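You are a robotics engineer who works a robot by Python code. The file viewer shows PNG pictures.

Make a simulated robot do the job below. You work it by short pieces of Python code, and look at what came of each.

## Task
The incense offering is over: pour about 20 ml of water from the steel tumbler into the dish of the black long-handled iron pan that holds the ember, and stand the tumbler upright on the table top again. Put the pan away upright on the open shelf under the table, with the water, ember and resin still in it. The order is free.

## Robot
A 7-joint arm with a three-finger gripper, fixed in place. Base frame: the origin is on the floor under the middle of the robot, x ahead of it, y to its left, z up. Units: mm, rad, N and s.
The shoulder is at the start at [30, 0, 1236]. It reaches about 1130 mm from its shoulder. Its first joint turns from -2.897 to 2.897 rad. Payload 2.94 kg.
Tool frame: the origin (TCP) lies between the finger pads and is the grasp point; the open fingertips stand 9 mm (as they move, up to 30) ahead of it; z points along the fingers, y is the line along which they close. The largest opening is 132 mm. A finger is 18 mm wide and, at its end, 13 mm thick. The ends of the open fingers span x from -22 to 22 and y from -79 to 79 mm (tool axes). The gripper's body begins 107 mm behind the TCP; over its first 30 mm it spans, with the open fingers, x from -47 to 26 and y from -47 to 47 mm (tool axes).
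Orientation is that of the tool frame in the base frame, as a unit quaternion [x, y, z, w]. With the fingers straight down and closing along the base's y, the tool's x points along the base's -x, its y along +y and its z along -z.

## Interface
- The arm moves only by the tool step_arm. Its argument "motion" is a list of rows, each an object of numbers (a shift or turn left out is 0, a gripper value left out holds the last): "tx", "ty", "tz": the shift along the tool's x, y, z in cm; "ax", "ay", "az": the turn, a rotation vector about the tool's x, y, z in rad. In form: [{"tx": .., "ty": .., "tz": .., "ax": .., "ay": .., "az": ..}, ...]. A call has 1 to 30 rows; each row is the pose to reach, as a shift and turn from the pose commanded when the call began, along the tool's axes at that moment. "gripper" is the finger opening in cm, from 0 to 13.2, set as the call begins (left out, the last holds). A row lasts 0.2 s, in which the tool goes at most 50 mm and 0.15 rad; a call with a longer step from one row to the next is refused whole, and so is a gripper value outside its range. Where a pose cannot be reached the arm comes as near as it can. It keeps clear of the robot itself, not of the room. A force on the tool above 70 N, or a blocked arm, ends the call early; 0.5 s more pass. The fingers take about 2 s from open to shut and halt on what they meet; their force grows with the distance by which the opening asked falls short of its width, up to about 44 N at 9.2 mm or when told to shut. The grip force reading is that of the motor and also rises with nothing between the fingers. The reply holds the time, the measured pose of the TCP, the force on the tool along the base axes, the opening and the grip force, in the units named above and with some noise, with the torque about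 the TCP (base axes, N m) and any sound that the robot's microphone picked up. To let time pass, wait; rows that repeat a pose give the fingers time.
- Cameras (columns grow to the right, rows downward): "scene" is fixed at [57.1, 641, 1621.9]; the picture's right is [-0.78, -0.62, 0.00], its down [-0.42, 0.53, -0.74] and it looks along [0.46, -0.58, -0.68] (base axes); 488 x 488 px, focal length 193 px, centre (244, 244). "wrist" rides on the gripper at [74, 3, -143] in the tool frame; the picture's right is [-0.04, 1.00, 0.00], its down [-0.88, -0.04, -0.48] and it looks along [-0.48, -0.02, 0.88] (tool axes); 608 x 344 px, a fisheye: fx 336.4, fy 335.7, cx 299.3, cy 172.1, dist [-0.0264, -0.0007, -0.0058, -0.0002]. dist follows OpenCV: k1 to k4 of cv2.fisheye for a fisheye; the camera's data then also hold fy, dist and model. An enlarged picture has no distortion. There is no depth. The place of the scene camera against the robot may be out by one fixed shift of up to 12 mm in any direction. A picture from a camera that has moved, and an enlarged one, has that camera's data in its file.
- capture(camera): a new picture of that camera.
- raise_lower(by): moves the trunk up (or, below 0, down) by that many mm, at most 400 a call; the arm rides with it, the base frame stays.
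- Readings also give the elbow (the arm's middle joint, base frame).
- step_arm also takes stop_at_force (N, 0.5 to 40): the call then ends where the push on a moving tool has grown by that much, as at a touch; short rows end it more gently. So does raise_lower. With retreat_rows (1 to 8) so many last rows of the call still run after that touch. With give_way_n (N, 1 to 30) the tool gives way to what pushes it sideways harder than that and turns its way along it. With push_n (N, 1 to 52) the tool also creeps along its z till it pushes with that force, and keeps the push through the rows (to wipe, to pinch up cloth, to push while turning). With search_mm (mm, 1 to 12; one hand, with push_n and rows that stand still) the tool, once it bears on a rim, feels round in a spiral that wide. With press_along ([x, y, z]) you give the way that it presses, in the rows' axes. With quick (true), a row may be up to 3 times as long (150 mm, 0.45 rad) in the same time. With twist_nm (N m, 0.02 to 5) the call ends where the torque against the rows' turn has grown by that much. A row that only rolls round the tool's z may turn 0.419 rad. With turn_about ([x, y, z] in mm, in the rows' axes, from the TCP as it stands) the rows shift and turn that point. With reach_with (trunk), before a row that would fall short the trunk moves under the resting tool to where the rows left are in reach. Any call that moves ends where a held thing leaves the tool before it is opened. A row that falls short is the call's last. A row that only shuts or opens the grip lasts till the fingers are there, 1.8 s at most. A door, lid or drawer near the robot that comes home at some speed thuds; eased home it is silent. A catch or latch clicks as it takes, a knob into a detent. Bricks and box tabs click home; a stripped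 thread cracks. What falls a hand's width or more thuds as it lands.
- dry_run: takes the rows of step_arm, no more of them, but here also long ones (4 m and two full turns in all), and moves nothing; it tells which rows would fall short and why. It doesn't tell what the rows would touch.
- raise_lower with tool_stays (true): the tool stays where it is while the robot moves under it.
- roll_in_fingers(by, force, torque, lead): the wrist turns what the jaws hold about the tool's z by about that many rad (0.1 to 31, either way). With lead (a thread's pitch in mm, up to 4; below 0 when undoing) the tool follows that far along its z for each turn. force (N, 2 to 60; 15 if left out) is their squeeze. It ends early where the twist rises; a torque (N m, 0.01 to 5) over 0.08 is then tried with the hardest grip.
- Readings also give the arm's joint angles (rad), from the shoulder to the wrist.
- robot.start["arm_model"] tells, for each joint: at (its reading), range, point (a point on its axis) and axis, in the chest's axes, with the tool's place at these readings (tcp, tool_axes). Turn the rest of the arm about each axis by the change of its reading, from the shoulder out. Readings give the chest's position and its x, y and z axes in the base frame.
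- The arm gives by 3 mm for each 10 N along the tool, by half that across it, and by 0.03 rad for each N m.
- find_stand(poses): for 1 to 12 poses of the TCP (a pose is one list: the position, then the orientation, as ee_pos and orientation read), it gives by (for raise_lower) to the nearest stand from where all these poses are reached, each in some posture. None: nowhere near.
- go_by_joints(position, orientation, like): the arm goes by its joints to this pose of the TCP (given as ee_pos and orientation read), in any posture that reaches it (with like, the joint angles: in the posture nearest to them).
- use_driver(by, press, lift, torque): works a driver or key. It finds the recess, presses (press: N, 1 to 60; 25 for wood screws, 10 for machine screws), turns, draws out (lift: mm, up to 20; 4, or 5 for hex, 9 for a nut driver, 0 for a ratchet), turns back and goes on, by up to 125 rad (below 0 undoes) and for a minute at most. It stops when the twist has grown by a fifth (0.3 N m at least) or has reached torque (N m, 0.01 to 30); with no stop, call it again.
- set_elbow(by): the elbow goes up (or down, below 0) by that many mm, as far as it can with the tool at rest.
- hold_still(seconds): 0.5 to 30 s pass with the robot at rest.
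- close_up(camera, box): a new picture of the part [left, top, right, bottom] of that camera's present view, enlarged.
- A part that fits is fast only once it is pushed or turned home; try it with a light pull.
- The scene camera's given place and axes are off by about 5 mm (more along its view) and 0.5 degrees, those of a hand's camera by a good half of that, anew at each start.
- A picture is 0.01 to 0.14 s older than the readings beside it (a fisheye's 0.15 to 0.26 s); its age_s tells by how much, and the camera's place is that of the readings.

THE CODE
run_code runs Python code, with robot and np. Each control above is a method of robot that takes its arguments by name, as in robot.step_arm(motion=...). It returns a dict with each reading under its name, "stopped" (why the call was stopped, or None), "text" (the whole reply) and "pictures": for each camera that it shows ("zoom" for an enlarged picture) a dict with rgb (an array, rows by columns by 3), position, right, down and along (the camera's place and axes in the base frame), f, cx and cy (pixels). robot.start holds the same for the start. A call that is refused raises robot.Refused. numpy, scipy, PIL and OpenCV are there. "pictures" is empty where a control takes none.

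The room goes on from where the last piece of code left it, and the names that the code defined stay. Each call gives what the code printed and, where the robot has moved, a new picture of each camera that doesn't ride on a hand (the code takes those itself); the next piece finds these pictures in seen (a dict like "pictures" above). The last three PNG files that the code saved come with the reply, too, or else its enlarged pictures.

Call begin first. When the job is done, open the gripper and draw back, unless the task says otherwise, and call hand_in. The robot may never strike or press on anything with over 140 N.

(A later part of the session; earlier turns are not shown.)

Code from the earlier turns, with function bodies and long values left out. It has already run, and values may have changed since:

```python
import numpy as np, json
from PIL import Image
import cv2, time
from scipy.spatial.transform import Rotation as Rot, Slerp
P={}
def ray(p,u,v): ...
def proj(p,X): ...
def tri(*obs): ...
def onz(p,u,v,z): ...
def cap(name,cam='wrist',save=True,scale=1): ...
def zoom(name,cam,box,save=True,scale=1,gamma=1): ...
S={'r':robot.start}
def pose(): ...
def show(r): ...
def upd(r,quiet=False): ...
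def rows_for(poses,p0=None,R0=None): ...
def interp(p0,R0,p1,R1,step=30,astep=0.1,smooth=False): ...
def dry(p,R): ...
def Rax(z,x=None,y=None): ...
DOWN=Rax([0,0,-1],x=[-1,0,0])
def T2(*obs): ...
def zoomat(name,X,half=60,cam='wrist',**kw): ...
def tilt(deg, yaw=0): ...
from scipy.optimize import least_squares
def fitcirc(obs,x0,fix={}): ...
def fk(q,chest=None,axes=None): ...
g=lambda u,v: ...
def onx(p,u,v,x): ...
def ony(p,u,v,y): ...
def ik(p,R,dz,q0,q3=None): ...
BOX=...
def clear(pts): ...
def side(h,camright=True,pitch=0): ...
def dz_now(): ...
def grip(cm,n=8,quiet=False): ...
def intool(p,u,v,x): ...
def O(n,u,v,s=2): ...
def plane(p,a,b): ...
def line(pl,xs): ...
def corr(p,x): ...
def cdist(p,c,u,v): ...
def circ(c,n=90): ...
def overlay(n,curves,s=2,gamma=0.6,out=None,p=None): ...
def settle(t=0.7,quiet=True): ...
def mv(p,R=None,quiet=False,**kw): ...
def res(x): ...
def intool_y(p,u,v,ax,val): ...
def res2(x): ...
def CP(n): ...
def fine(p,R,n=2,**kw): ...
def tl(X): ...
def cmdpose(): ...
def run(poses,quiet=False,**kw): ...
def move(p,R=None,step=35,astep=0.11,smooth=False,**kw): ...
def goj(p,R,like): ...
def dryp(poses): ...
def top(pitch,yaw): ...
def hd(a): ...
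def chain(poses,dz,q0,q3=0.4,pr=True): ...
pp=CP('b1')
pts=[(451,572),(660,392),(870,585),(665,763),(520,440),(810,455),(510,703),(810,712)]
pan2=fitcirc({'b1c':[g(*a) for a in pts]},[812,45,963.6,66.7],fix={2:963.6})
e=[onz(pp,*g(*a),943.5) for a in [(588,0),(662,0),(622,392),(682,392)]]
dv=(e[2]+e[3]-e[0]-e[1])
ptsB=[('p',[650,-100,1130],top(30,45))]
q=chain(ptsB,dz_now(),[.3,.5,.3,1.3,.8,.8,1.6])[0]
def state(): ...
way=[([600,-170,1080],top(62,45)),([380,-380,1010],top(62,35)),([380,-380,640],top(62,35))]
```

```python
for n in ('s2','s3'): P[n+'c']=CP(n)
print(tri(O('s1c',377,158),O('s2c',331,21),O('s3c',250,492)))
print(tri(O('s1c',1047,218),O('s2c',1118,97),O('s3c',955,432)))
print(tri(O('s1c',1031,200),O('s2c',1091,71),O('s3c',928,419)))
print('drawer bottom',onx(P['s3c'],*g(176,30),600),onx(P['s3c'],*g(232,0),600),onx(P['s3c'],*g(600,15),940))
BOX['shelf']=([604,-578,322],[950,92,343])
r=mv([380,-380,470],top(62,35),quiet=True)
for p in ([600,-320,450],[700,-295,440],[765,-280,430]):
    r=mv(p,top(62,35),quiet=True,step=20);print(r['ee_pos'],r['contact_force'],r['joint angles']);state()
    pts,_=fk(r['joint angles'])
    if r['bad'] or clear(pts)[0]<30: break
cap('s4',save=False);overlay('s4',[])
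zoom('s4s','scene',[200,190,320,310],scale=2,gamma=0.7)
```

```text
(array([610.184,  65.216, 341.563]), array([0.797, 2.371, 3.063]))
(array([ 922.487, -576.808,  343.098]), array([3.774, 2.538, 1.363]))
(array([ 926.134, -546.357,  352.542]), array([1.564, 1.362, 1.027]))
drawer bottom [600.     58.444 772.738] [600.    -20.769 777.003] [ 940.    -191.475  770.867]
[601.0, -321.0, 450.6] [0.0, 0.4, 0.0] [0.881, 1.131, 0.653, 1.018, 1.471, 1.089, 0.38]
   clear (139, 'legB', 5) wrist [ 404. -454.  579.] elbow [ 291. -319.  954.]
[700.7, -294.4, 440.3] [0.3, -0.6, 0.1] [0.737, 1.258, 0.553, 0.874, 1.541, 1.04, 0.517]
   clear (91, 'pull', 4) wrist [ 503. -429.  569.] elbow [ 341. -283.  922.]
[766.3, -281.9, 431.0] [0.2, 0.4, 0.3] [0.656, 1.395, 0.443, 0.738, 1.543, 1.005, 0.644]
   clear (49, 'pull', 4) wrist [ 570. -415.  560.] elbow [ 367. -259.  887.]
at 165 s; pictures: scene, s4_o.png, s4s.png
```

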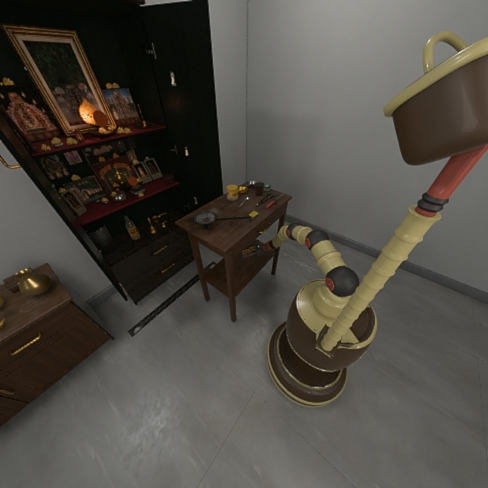

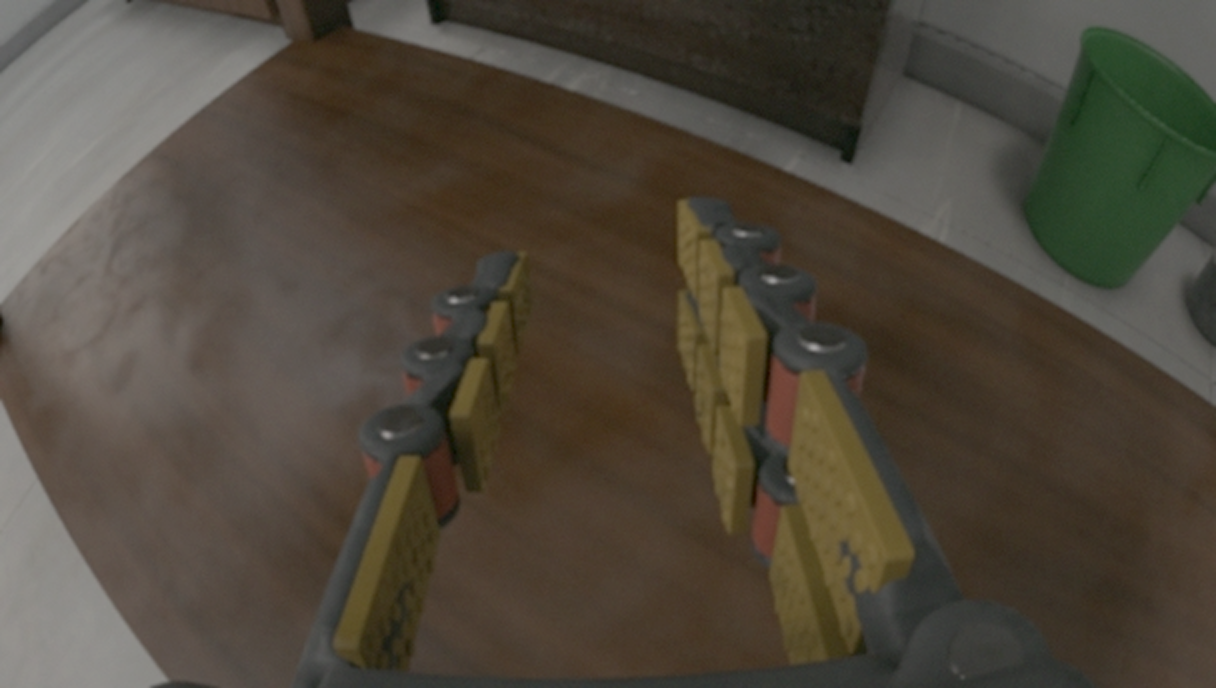

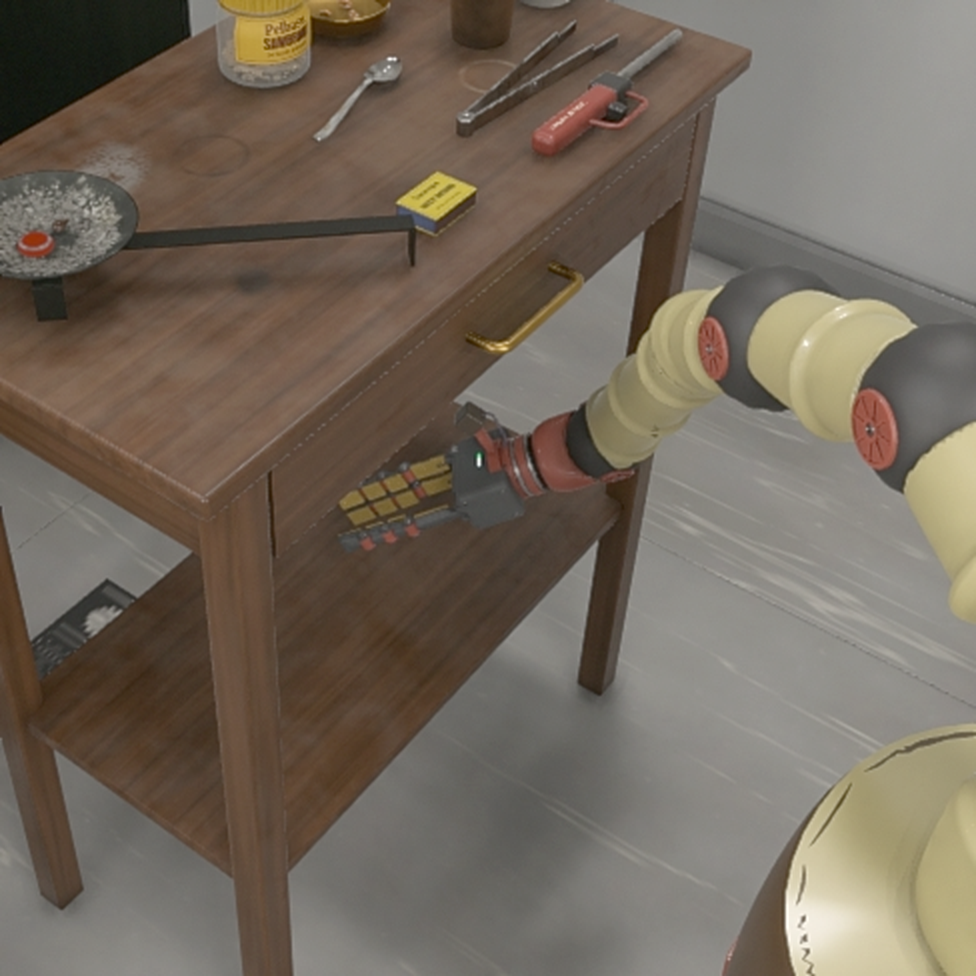

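```python
r=mv([765,-280,395],top(62,35),step=8,stop_at_force=3,quiet=True)
if not r['bad']:
    r=move([765,-280,360],top(62,35),step=1.5,stop_at_force=3);settle(1,False)
state();ZS_touch=S['r']['ee_pos'][2]
for uv in [(560,87),(900,222),(1210,412),(30,460),(160,680)]: print(onz(P['s4'],*g(*uv),342).round(),onz(CP('s4'),*g(*uv),342).round())
for p in ([765,-280,430],[600,-320,450],[380,-380,470]):
    r=move(p,top(62,35),quiet=True,step=30)
    if r['bad']: break
show(S['r'])
```

```text
t 171.6 pos [764.0, -281.4, 382.2] q [0.817, 0.257, 0.493, -0.155] F [-0.1, 0.3, 2.4] T [-0.03, -0.04, 0.04] open 40.1 gf 0.0 stopped stopped in row 12: the force on the tool changed by as much as was asked; the commanded pose now lies on the row's line, as far along as the tool got
   j [0.656, 1.555, 0.379, 0.623, 1.531, 1.007, 0.667] elbow [359.3, -254.4, 832.1] trunk [-12.0, 528.0]
    ["joints allow a turn about the tool's z of: [2.269, -3.84]", "stopped in row 12: the force on the tool changed by as much as was asked; the commanded pose now lies on the row's line, as far along as the tool got"]
t 172.6 pos [764.0, -281.4, 382.2] q [0.817, 0.256, 0.493, -0.155] F [-0.1, 0.6, 1.6] T [-0.03, -0.02, 0.04] open 40.1 gf 0.1 stopped None
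   j [0.656, 1.555, 0.377, 0.623, 1.531, 1.007, 0.667] elbow [359.3, -254.4, 832.1] trunk [-12.0, 528.0]
    ['mean force: [-0.19, 0.37, 1.89]']
   clear (68, 'pull', 3) wrist [ 570. -415.  511.] elbow [ 362. -255.  832.]
[ 947. -130.  342.] [ 946. -130.  342.]
[ 948. -331.  342.] [ 946. -328.  342.]
[ 942. -532.  342.] [ 939. -527.  342.]
[599. -44. 342.] [606. -46. 342.]
[ 595. -192.  342.] [ 600. -190.  342.]
t 177.2 pos [381.7, -378.2, 471.4] q [0.818, 0.26, 0.489, -0.155] F [-0.2, 0.2, -0.1] T [0.0, 0.01, 0.01] open 40.6 gf 0.1 stopped None
   j [1.272, 0.995, 0.728, 1.19, 1.155, 1.157, 0.23] elbow [149.0, -383.6, 994.7] trunk [-12.0, 528.0]
    ["joints allow a turn about the tool's z of: [2.793, -3.491]"]
at 177 s; pictures: scene
```

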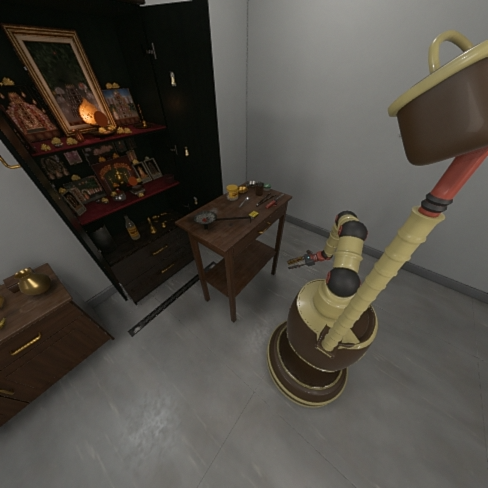

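```python
move([380,-380,1030],top(62,35),quiet=True)
RA=top(62,45)
mv([780,-130,1010],RA,quiet=True)
r=mv([780,-130,958],RA,step=8,stop_at_force=3,quiet=True)
if not r['bad']:
    r=move([780,-130,930],RA,step=1.5,stop_at_force=3,quiet=True);settle(1,False)
ZT_touch=S['r']['ee_pos'][2]
mv([780,-130,1000],RA,step=15,quiet=True)
D=np.array([811.9,42.7,0]);GA=D-hd(45)*113
mv(GA+[0,0,1000],RA,step=20,quiet=True)
mv(GA+[0,0,985],RA,step=10)
zoomat('ga1',GA+[0,0,950],150,gamma=0.6,scale=2)
zoomat('ga1s',[740,-40,950],40,cam='scene',gamma=0.6,scale=2)
```

```text
t 192.8 pos [780.8, -127.9, 943.2] q [0.792, 0.327, 0.476, -0.198] F [0.5, -0.3, 0.6] T [0.0, 0.03, 0.04] open 39.7 gf 0.0 stopped stopped in row 12: the force on the tool changed by as much as was asked; the commanded pose now lies on the row's line, as far along as the tool got
   j [0.469, 0.429, 0.398, 1.346, 1.306, 1.058, 1.117] elbow [283.1, -126.5, 1271.6] trunk [-12.0, 528.0]
    ["joints allow a turn about the tool's z of: [1.92, -4.363]", "stopped in row 12: the force on the tool changed by as much as was asked; the commanded pose now lies on the row's line, as far along as the tool got"]
t 193.8 pos [780.4, -126.7, 942.5] q [0.792, 0.327, 0.476, -0.198] F [-0.2, 0.0, 0.4] T [-0.01, -0.04, 0.02] open 40.4 gf 0.0 stopped None
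   j [0.469, 0.428, 0.398, 1.346, 1.306, 1.058, 1.117] elbow [283.1, -126.5, 1271.6] trunk [-12.0, 528.0]
    ['mean force: [0.15, 0.18, 0.37]']
t 200.3 pos [733.7, -36.7, 984.0] q [0.794, 0.33, 0.472, -0.195] F [0.2, -0.1, 0.1] T [0.04, 0.02, -0.01] open 40.4 gf 0.0 stopped None
   j [0.365, 0.194, 0.442, 1.56, 1.356, 0.963, 1.117] elbow [225.2, -75.6, 1319.0] trunk [-12.0, 528.0]
    ['mean force: [0.03, 0.16, -0.04]']
at 200 s; pictures: scene, ga1.png, ga1s.png
```

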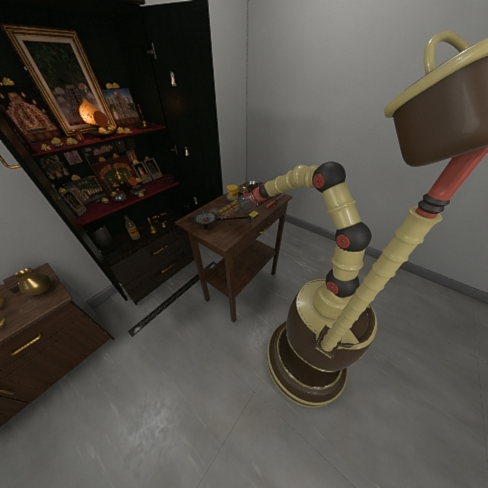

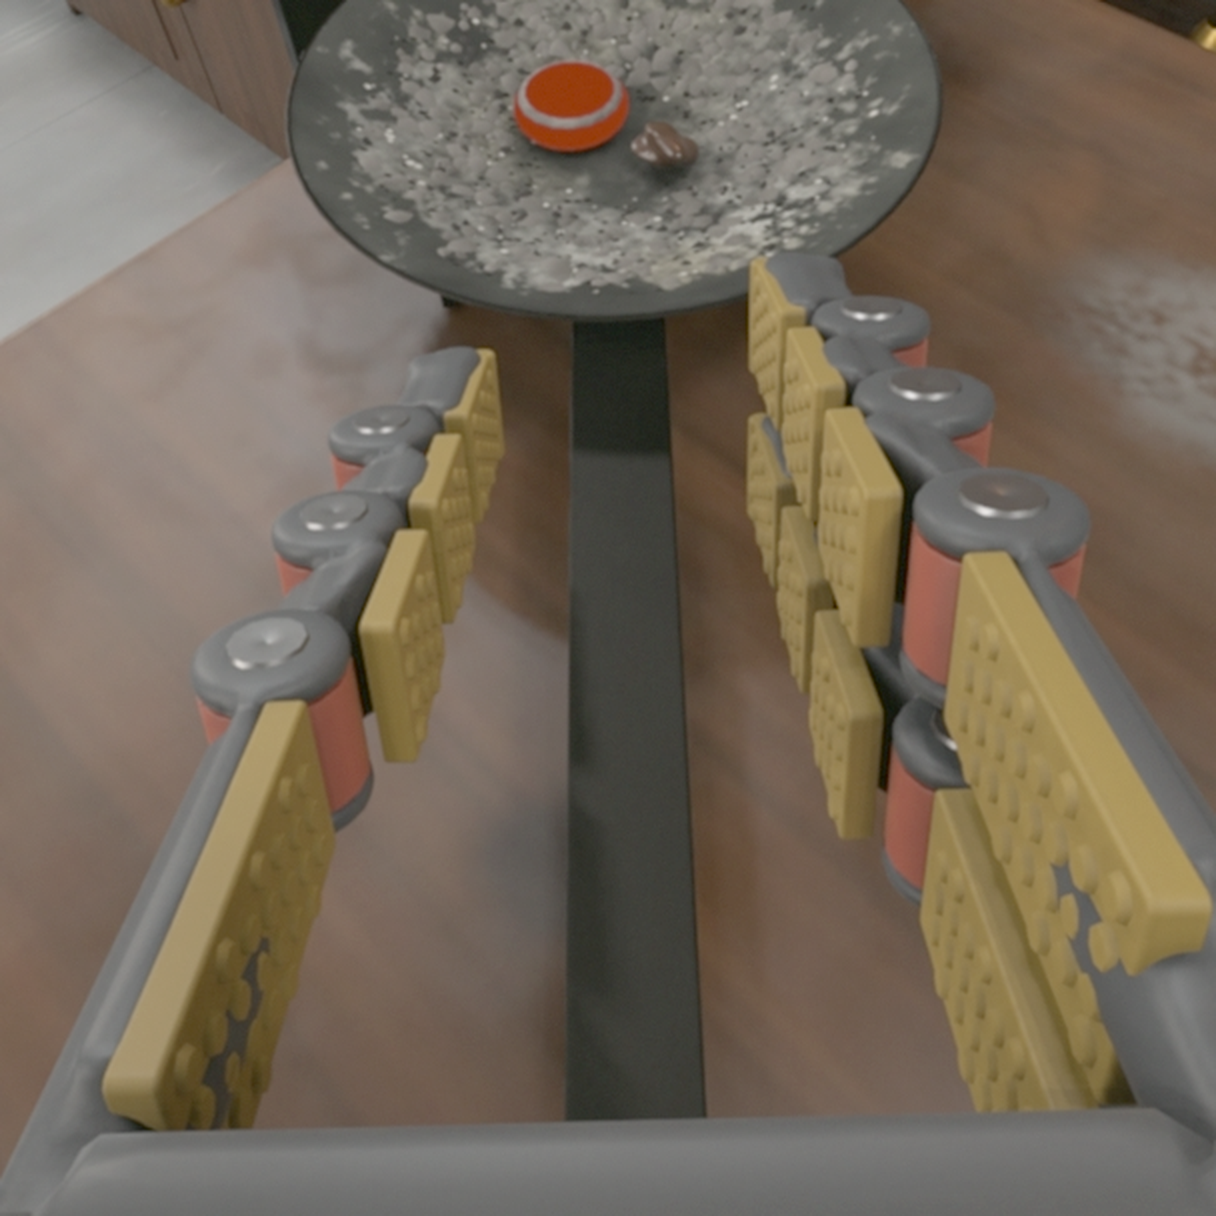

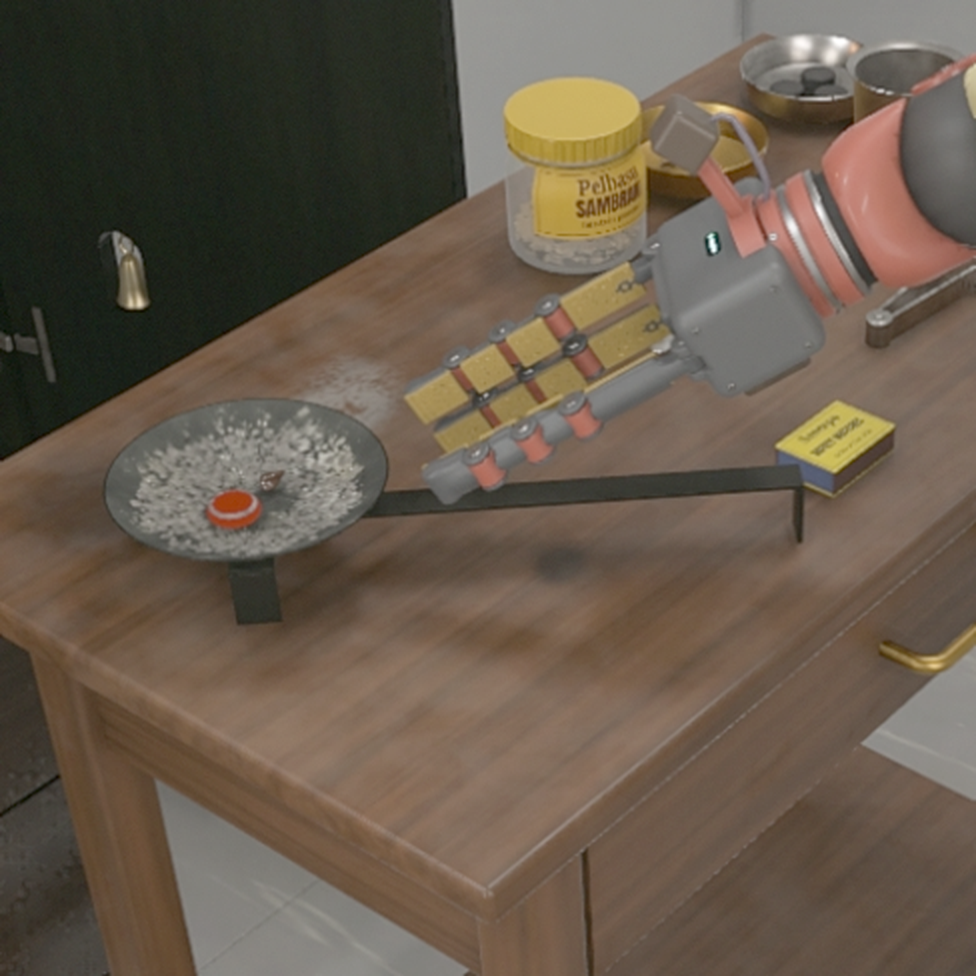

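```python
p0,R0=pose();pp=CP('ga1')
def loc(X): 
    d=X-p0;return np.array([d@hd(45),d@hd(135),X[2]])
for uv in [(573,322),(665,320),(566,1118),(706,1115)]: print(uv,loc(onz(pp,*g(*uv),943)))
print('rim',loc(onz(pp,*g(618,320),963)))
r=mv(GA+[0,0,947],RA,step=4,stop_at_force=3)
r=grip(2.6,5)
zoomat('ga2',GA+[0,0,950],150,gamma=0.6,scale=2)
```

```text
(573, 322) [ 66.721   9.447 943.   ]
(665, 320) [ 66.234  -8.898 943.   ]
(566, 1118) [-73.267  11.655 943.   ]
(706, 1115) [-73.493  -6.769 943.   ]
rim [ 48.469   0.502 963.   ]
t 203.3 pos [734.1, -37.5, 946.4] q [0.794, 0.329, 0.472, -0.194] F [0.2, 0.8, 0.2] T [-0.01, 0.03, -0.01] open 40.4 gf 0.0 stopped None
   j [0.365, 0.222, 0.482, 1.562, 1.405, 0.949, 1.031] elbow [238.5, -80.8, 1310.2] trunk [-12.0, 528.0]
    ['mean force: [0.16, 0.03, -0.29]']
t 204.9 pos [733.2, -37.9, 945.7] q [0.793, 0.329, 0.475, -0.196] F [-0.5, 1.0, 0.3] T [-0.01, 0.0, -0.02] open 26.3 gf 0.1 stopped None
   j [0.367, 0.222, 0.483, 1.562, 1.408, 0.953, 1.028] elbow [238.5, -80.8, 1310.2] trunk [-12.0, 528.0]
    ['mean force: [-0.17, -0.02, -0.03]', "joints allow a turn about the tool's z of: [1.92, -4.363]"]
at 205 s; pictures: scene, ga2.png
```

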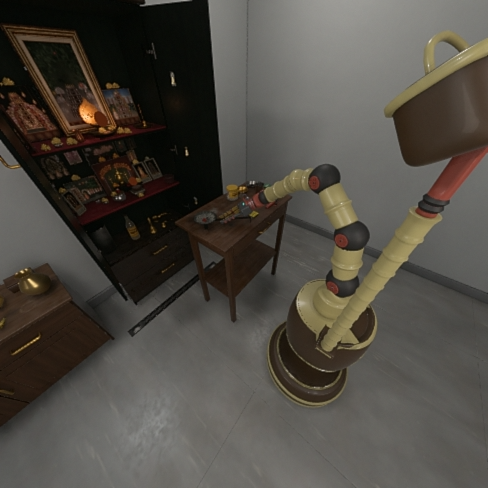

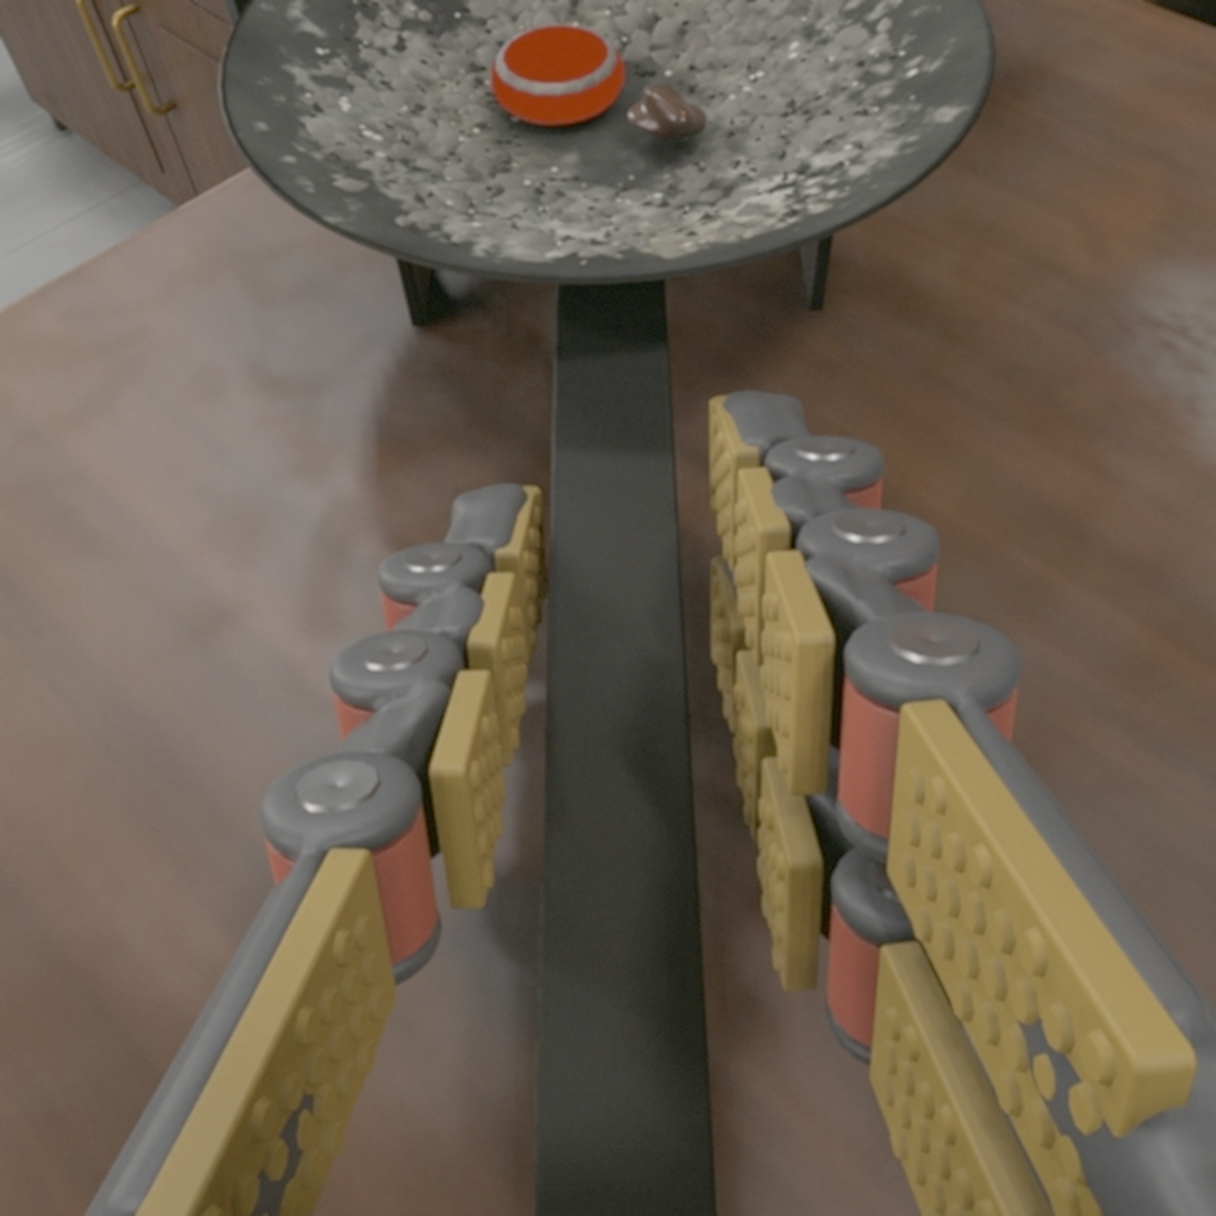

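```python
GAc=GA+hd(135)*1.7+[0,0,947.3]
mv(GAc,RA,quiet=True)
BOXW=[160,0,460,300]
zoom('k0','wrist',BOXW,save=False)
grip(0,8)
zoom('k1','wrist',BOXW,save=False)
mv(GAc+[0,0,15],RA,step=3)
zoom('k2','wrist',BOXW,save=False)
def weigh(n=2):
    f=[settle(30)['mean force'] for i in range(n)];print('mean force',np.round(f,2).tolist(),np.mean(f,0));return np.mean(f,0)
Wdry=weigh(2)
zoom('k3','wrist',BOXW,save=False)
def sheet(names,out,gamma=0.6,cols=2):
    ims=[(255*(P[n]['rgb']/255.)**gamma).astype(np.uint8) for n in names]
    Image.fromarray(np.vstack([np.hstack(ims[i:i+cols]) for i in range(0,len(ims),cols)])).save(out)
sheet(['k0','k1','k2','k3'],'k.png')
zoomat('k3s',[740,-40,950],40,cam='scene',gamma=0.6,scale=2)
show(S['r'])
```

```text
t 208.7 pos [731.3, -36.3, 947.4] q [0.793, 0.328, 0.474, -0.195] F [-0.9, -0.3, -0.2] T [-0.01, 0.13, -0.05] open 18.8 gf 44.0 stopped None
   j [0.367, 0.218, 0.483, 1.566, 1.408, 0.953, 1.028] elbow [239.6, -79.5, 1309.2] trunk [-12.0, 528.0]
    ['mean force: [-0.03, 0.08, 0.09]', "joints allow a turn about the tool's z of: [1.92, -4.363]"]
t 210.9 pos [731.6, -36.0, 960.5] q [0.793, 0.329, 0.474, -0.196] F [1.3, -0.4, -3.5] T [-0.18, 0.13, 0.04] open 18.8 gf 43.4 stopped None
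   j [0.365, 0.204, 0.468, 1.567, 1.391, 0.956, 1.059] elbow [237.1, -80.1, 1314.1] trunk [-12.0, 528.0]
    ['mean force: [0.08, -0.07, -3.5]']
mean force [[0.02, 0.0, -3.33], [-0.03, -0.04, -3.25]] [-0.005 -0.02  -3.29 ]
t 270.9 pos [731.5, -36.0, 960.5] q [0.793, 0.329, 0.473, -0.195] F [-0.1, -0.7, -3.1] T [-0.19, 0.17, 0.02] open 18.8 gf 44.1 stopped None
   j [0.365, 0.204, 0.468, 1.567, 1.391, 0.956, 1.059] elbow [237.1, -80.1, 1314.1] trunk [-12.0, 528.0]
    ['mean force: [-0.03, -0.04, -3.25]']
at 271 s; pictures: scene, k.png, k3s.png
```

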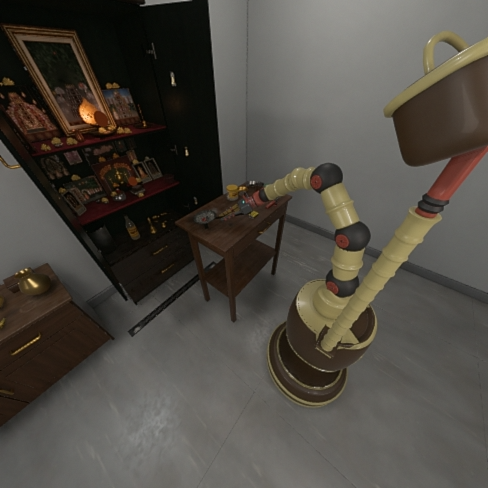

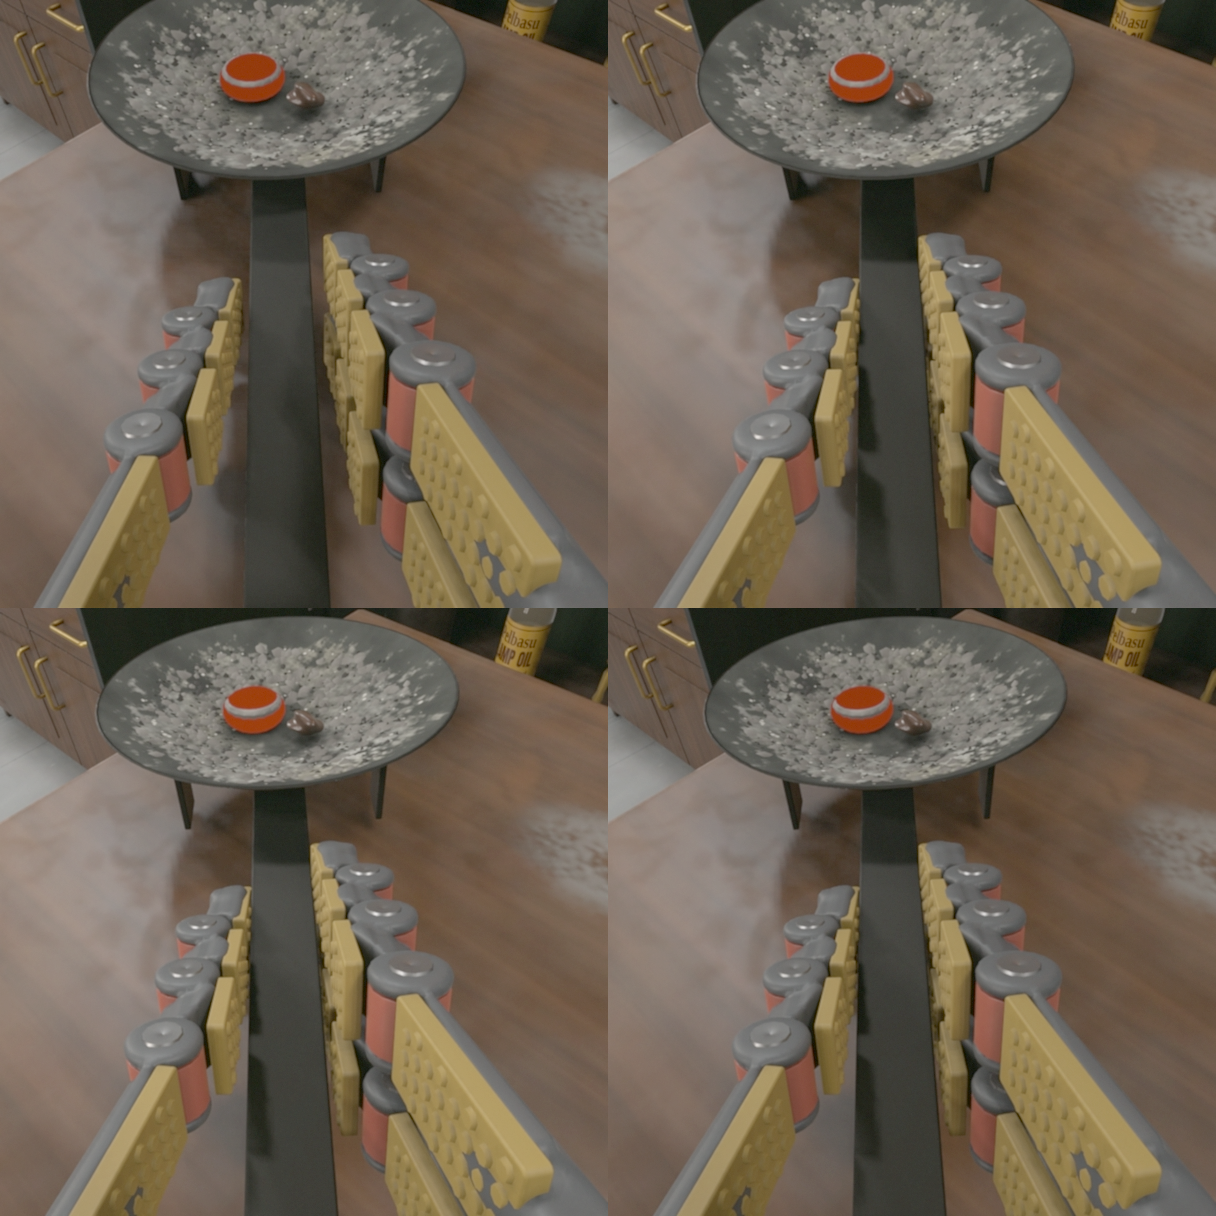

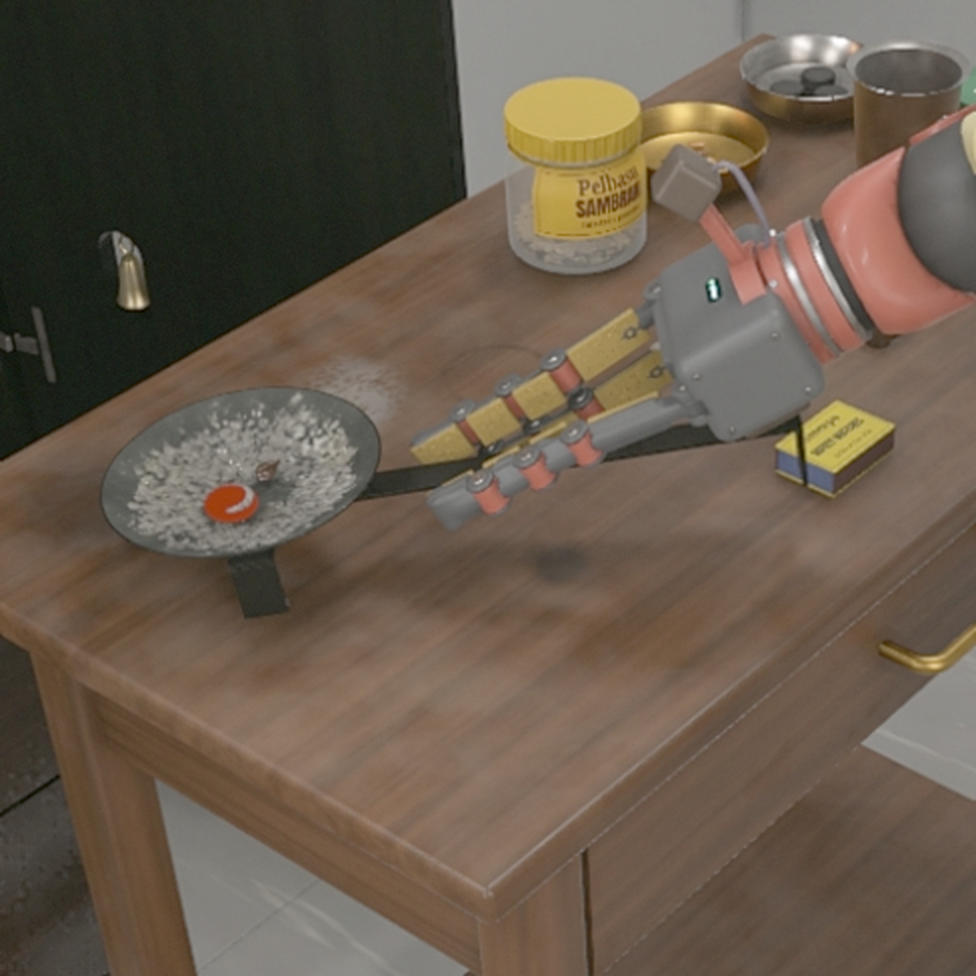

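```python
p0,R0=pose()
def rimfit(pp,pts,x0):
    def f(x):
        n=Rot.from_rotvec(hd(x0[3]+90)*x[3]+hd(x0[3])*x[4]).apply([0,0,1]);out=[]
        for u,v in pts:
            o,d=ray(pp,u,v);X=o+d*((x[:3]-o)@n)/(d@n);out.append(np.linalg.norm(X-x[:3])-66.7)
        return out
    s=least_squares(f,[*x0[:3],0,0]);return s.x[:3],np.degrees(s.x[3:]),np.round(s.fun,2)
def edgepts(name,c,nrm=None,w=8,n=60,pp=None):
    # dark rim line: darkest point along the normal of the projected guess
    pp=pp or CP(name);im=cv2.GaussianBlur(P[name]['rgb'].astype(np.float32).mean(2),(0,0),0.8)
    from scipy.ndimage import map_coordinates
    uv=c;t=np.gradient(uv,axis=0);nn=np.stack([t[:,1],-t[:,0]],1);nn/=np.linalg.norm(nn,axis=1)[:,None];out=[]
    s=np.arange(-w,w+.01,.25)
    for a,b in zip(uv,nn):
        q=a+b*s[:,None]
        if q.min()<1 or q.max()>im.shape[0]-2: continue
        v=map_coordinates(im,[q[:,1],q[:,0]],order=1);out.append(q[v.argmin()])
    return np.array(out)
print('k1',rimfit(CP('k1'),[(90,80),(281,177),(466,65),(152,0),(402,0),(140,148),(420,135)],[812,43,963,45]))
print('k3',rimfit(CP('k3'),[(97,102),(281,179),(459,85),(285,9),(150,154),(410,143),(160,34),(400,25)],[812,43,970,45]))
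for n in ('k1','k3'):
    Image.fromarray(cv2.resize((255*(P[n]['rgb'][:300]/255.)**.6).astype(np.uint8),None,fx=2,fy=2,interpolation=cv2.INTER_CUBIC)).save(n+'.png')
```

```text
k1 (array([813.364,  43.988, 963.825]), array([0.743, 1.244]), array([-0.71,  0.35,  1.09,  0.41, -0.59,  0.45, -1.07]))
k3 (array([815.449,  46.536, 969.617]), array([ 6.025, -0.481]), array([ 0.4 ,  1.34, -0.07, -0.51, -1.15, -0.75,  0.2 ,  0.48]))
at 271 s; pictures: k1.png, k3.png
```

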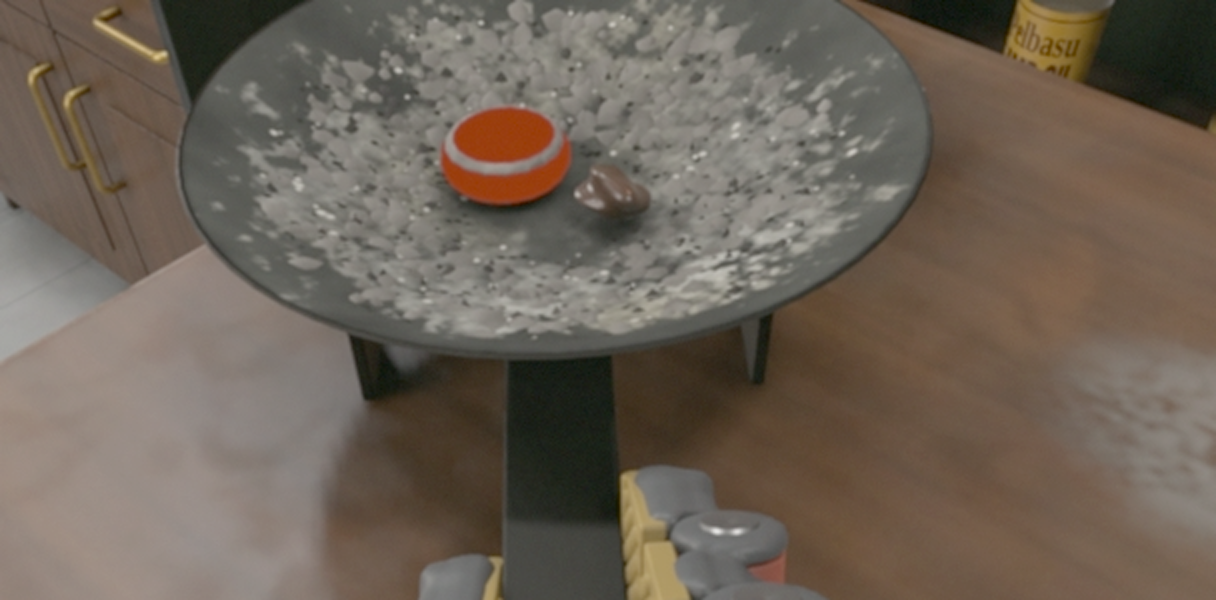

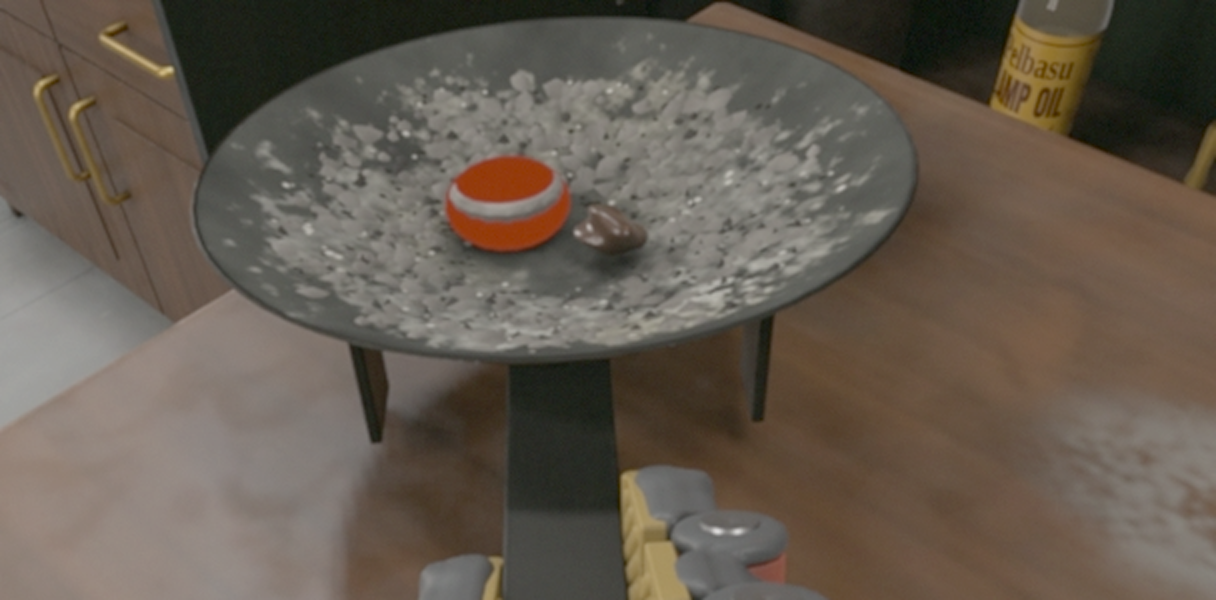

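```python
RB=top(67.5,45)
pc,Rc=cmdpose()
piv=pc+Rc.apply([0,0,22])
pB=piv-RB.apply([0,0,22])
mv(pB+[0,0,15],RB,step=4,astep=0.02)
zoom('k4','wrist',BOXW,save=False)
zoomat('k4s',[690,-80,970],25,cam='scene',gamma=0.6,scale=2)
pc,Rc=cmdpose()
mv(pc+[0,0,60],RB,step=20,quiet=True)
mv(pc+[-60,-30,60],RB,step=20,quiet=True)
mv(pc+[0,0,60],RB,step=20,quiet=True)
mv(pc,RB,step=20)
zoom('k5','wrist',BOXW,save=False)
sheet(['k1','k3','k4','k5'],'k.png')
```

```text
t 272.9 pos [731.3, -36.8, 974.8] q [0.768, 0.323, 0.51, -0.212] F [-1.2, -0.1, -3.6] T [-0.18, 0.15, -0.01] open 18.8 gf 43.8 stopped None
   j [0.386, 0.197, 0.494, 1.571, 1.487, 1.023, 0.977] elbow [230.1, -83.4, 1313.7] trunk [-12.0, 528.0]
    ['mean force: [-0.47, 0.06, -3.16]']
t 280.6 pos [731.3, -36.7, 973.9] q [0.769, 0.322, 0.511, -0.211] F [-1.0, 0.6, -2.9] T [-0.21, 0.17, -0.03] open 18.8 gf 44.0 stopped None
   j [0.386, 0.197, 0.494, 1.569, 1.487, 1.023, 0.979] elbow [234.3, -82.0, 1312.0] trunk [-12.0, 528.0]
    ['mean force: [0.05, -0.11, -3.16]']
at 281 s; pictures: scene, k4s.png, k.png
```

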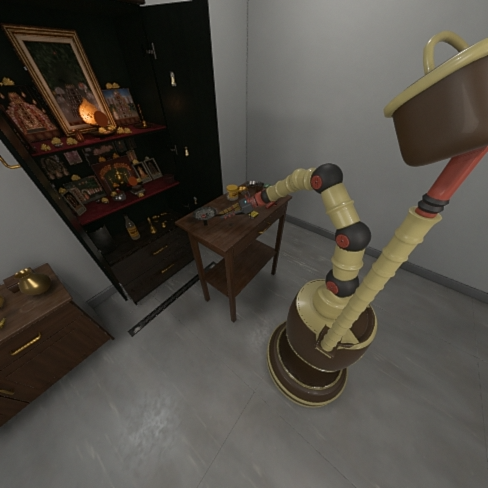

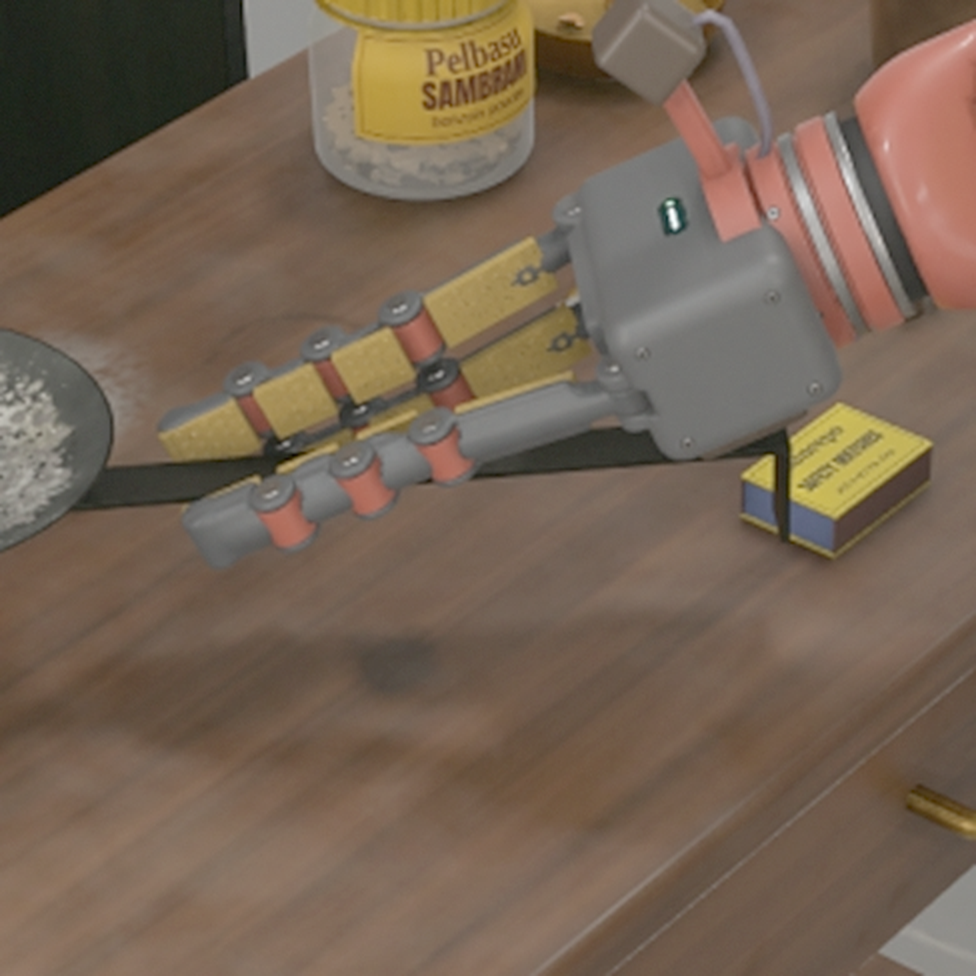

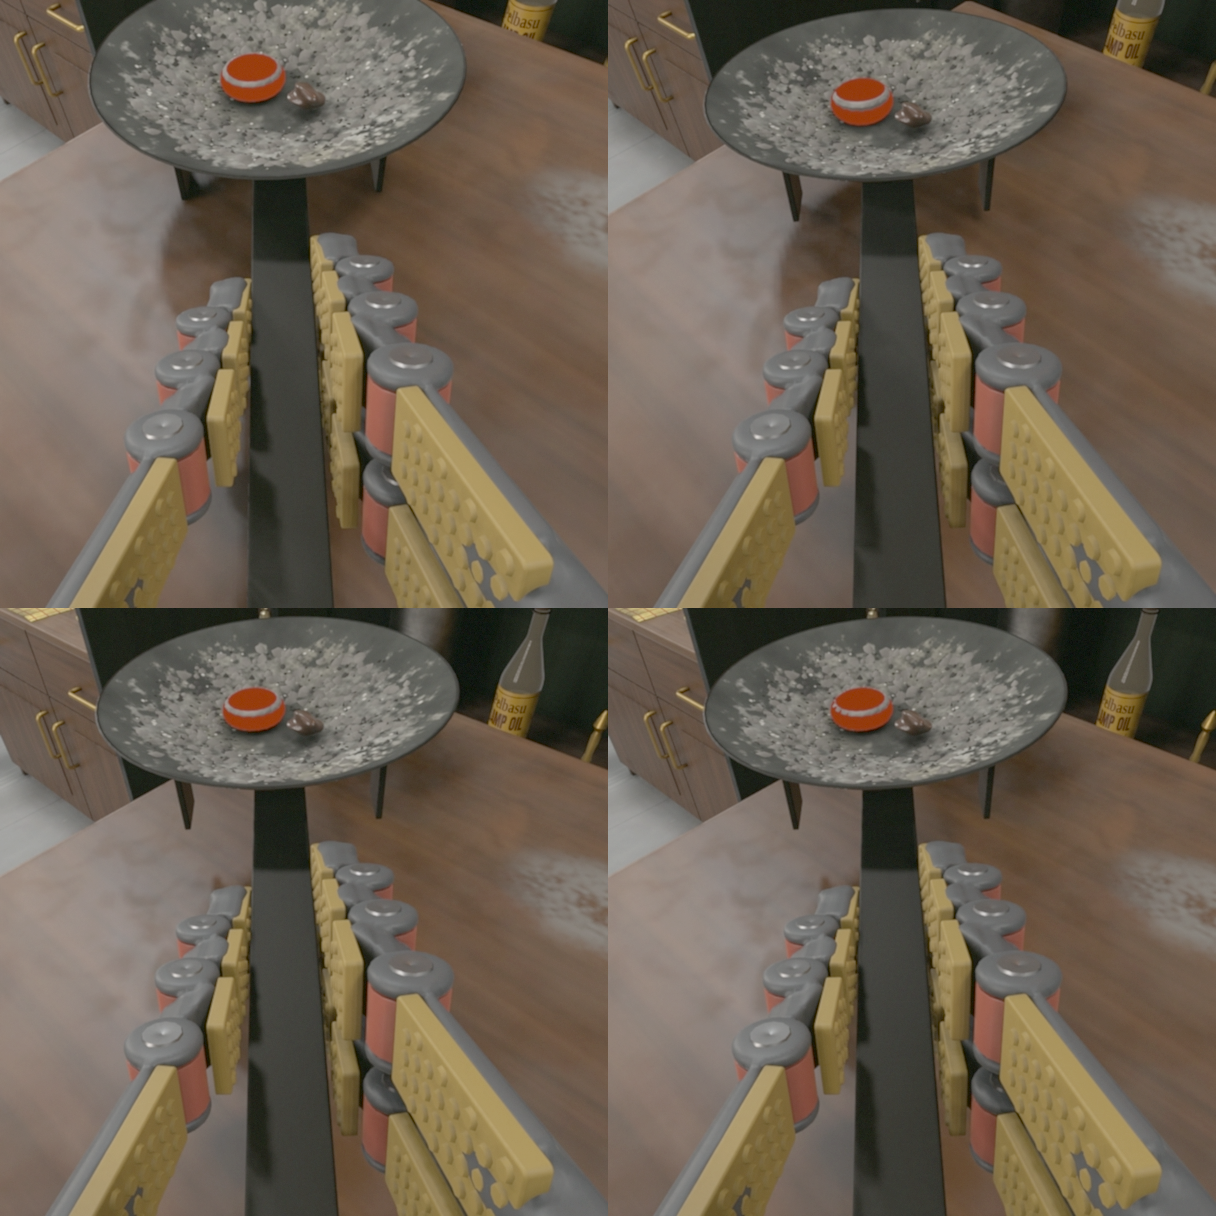

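```python
def setdown(zstart,thr,step=1.0,nmax=14,dt=1.0):
    pc,Rc=cmdpose()
    r=mv([pc[0],pc[1],zstart],Rc,step=3,smooth=True,quiet=True)
    for i in range(nmax):
        pc,Rc=cmdpose()
        r=move(pc-[0,0,step],Rc,quiet=True);r=settle(dt)
        print(r['ee_pos'],r['torque'],r.get('mean force'),r['opening'])
        if r['mean force'][2]>thr: return True
    return False
ok=setdown(951,-0.9)
pset,Rset=pose();cset=cmdpose();show(S['r'])
zoom('k6','wrist',BOXW,save=False)
grip(2.8,6)
zoom('k7','wrist',BOXW,save=False)
sheet(['k6','k7'],'k.png')
```

```text
[732.8, -37.0, 949.0] [-0.2, 0.16, 0.0] [0.15, 0.0, -3.37] 18.8
[732.4, -37.5, 949.3] [-0.2, 0.17, 0.01] [0.05, 0.0, -3.59] 18.8
[732.3, -38.5, 946.4] [-0.17, 0.17, 0.04] [0.22, -0.19, -3.43] 18.8
[732.0, -38.7, 945.8] [-0.21, 0.17, 0.01] [-0.27, -0.18, -3.56] 18.8
[732.0, -36.6, 944.9] [-0.12, 0.17, 0.0] [0.27, 0.22, -2.81] 18.8
[731.7, -37.0, 943.7] [0.11, 0.04, 0.06] [-0.1, -0.05, -0.94] 18.8
[731.5, -37.1, 943.3] [0.21, 0.07, -0.01] [0.78, 0.39, 1.21] 18.8
t 294.6 pos [731.5, -37.1, 943.3] q [0.767, 0.319, 0.514, -0.215] F [0.5, 1.1, 1.1] T [0.21, 0.07, -0.01] open 18.8 gf 43.8 stopped None
   j [0.387, 0.227, 0.527, 1.566, 1.531, 1.026, 0.909] elbow [246.2, -87.6, 1297.3] trunk [-12.0, 528.0]
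    ['mean force: [0.78, 0.39, 1.21]']
t 297.0 pos [731.2, -37.3, 943.4] q [0.768, 0.319, 0.513, -0.215] F [-0.4, -1.2, 0.4] T [-0.03, 0.02, 0.01] open 27.9 gf 0.1 stopped None
   j [0.387, 0.225, 0.527, 1.567, 1.531, 1.025, 0.911] elbow [244.2, -85.0, 1301.7] trunk [-12.0, 528.0]
    ['mean force: [-0.06, -0.07, -0.19]', "joints allow a turn about the tool's z of: [2.094, -4.363]"]
at 297 s; pictures: scene, k.png
```

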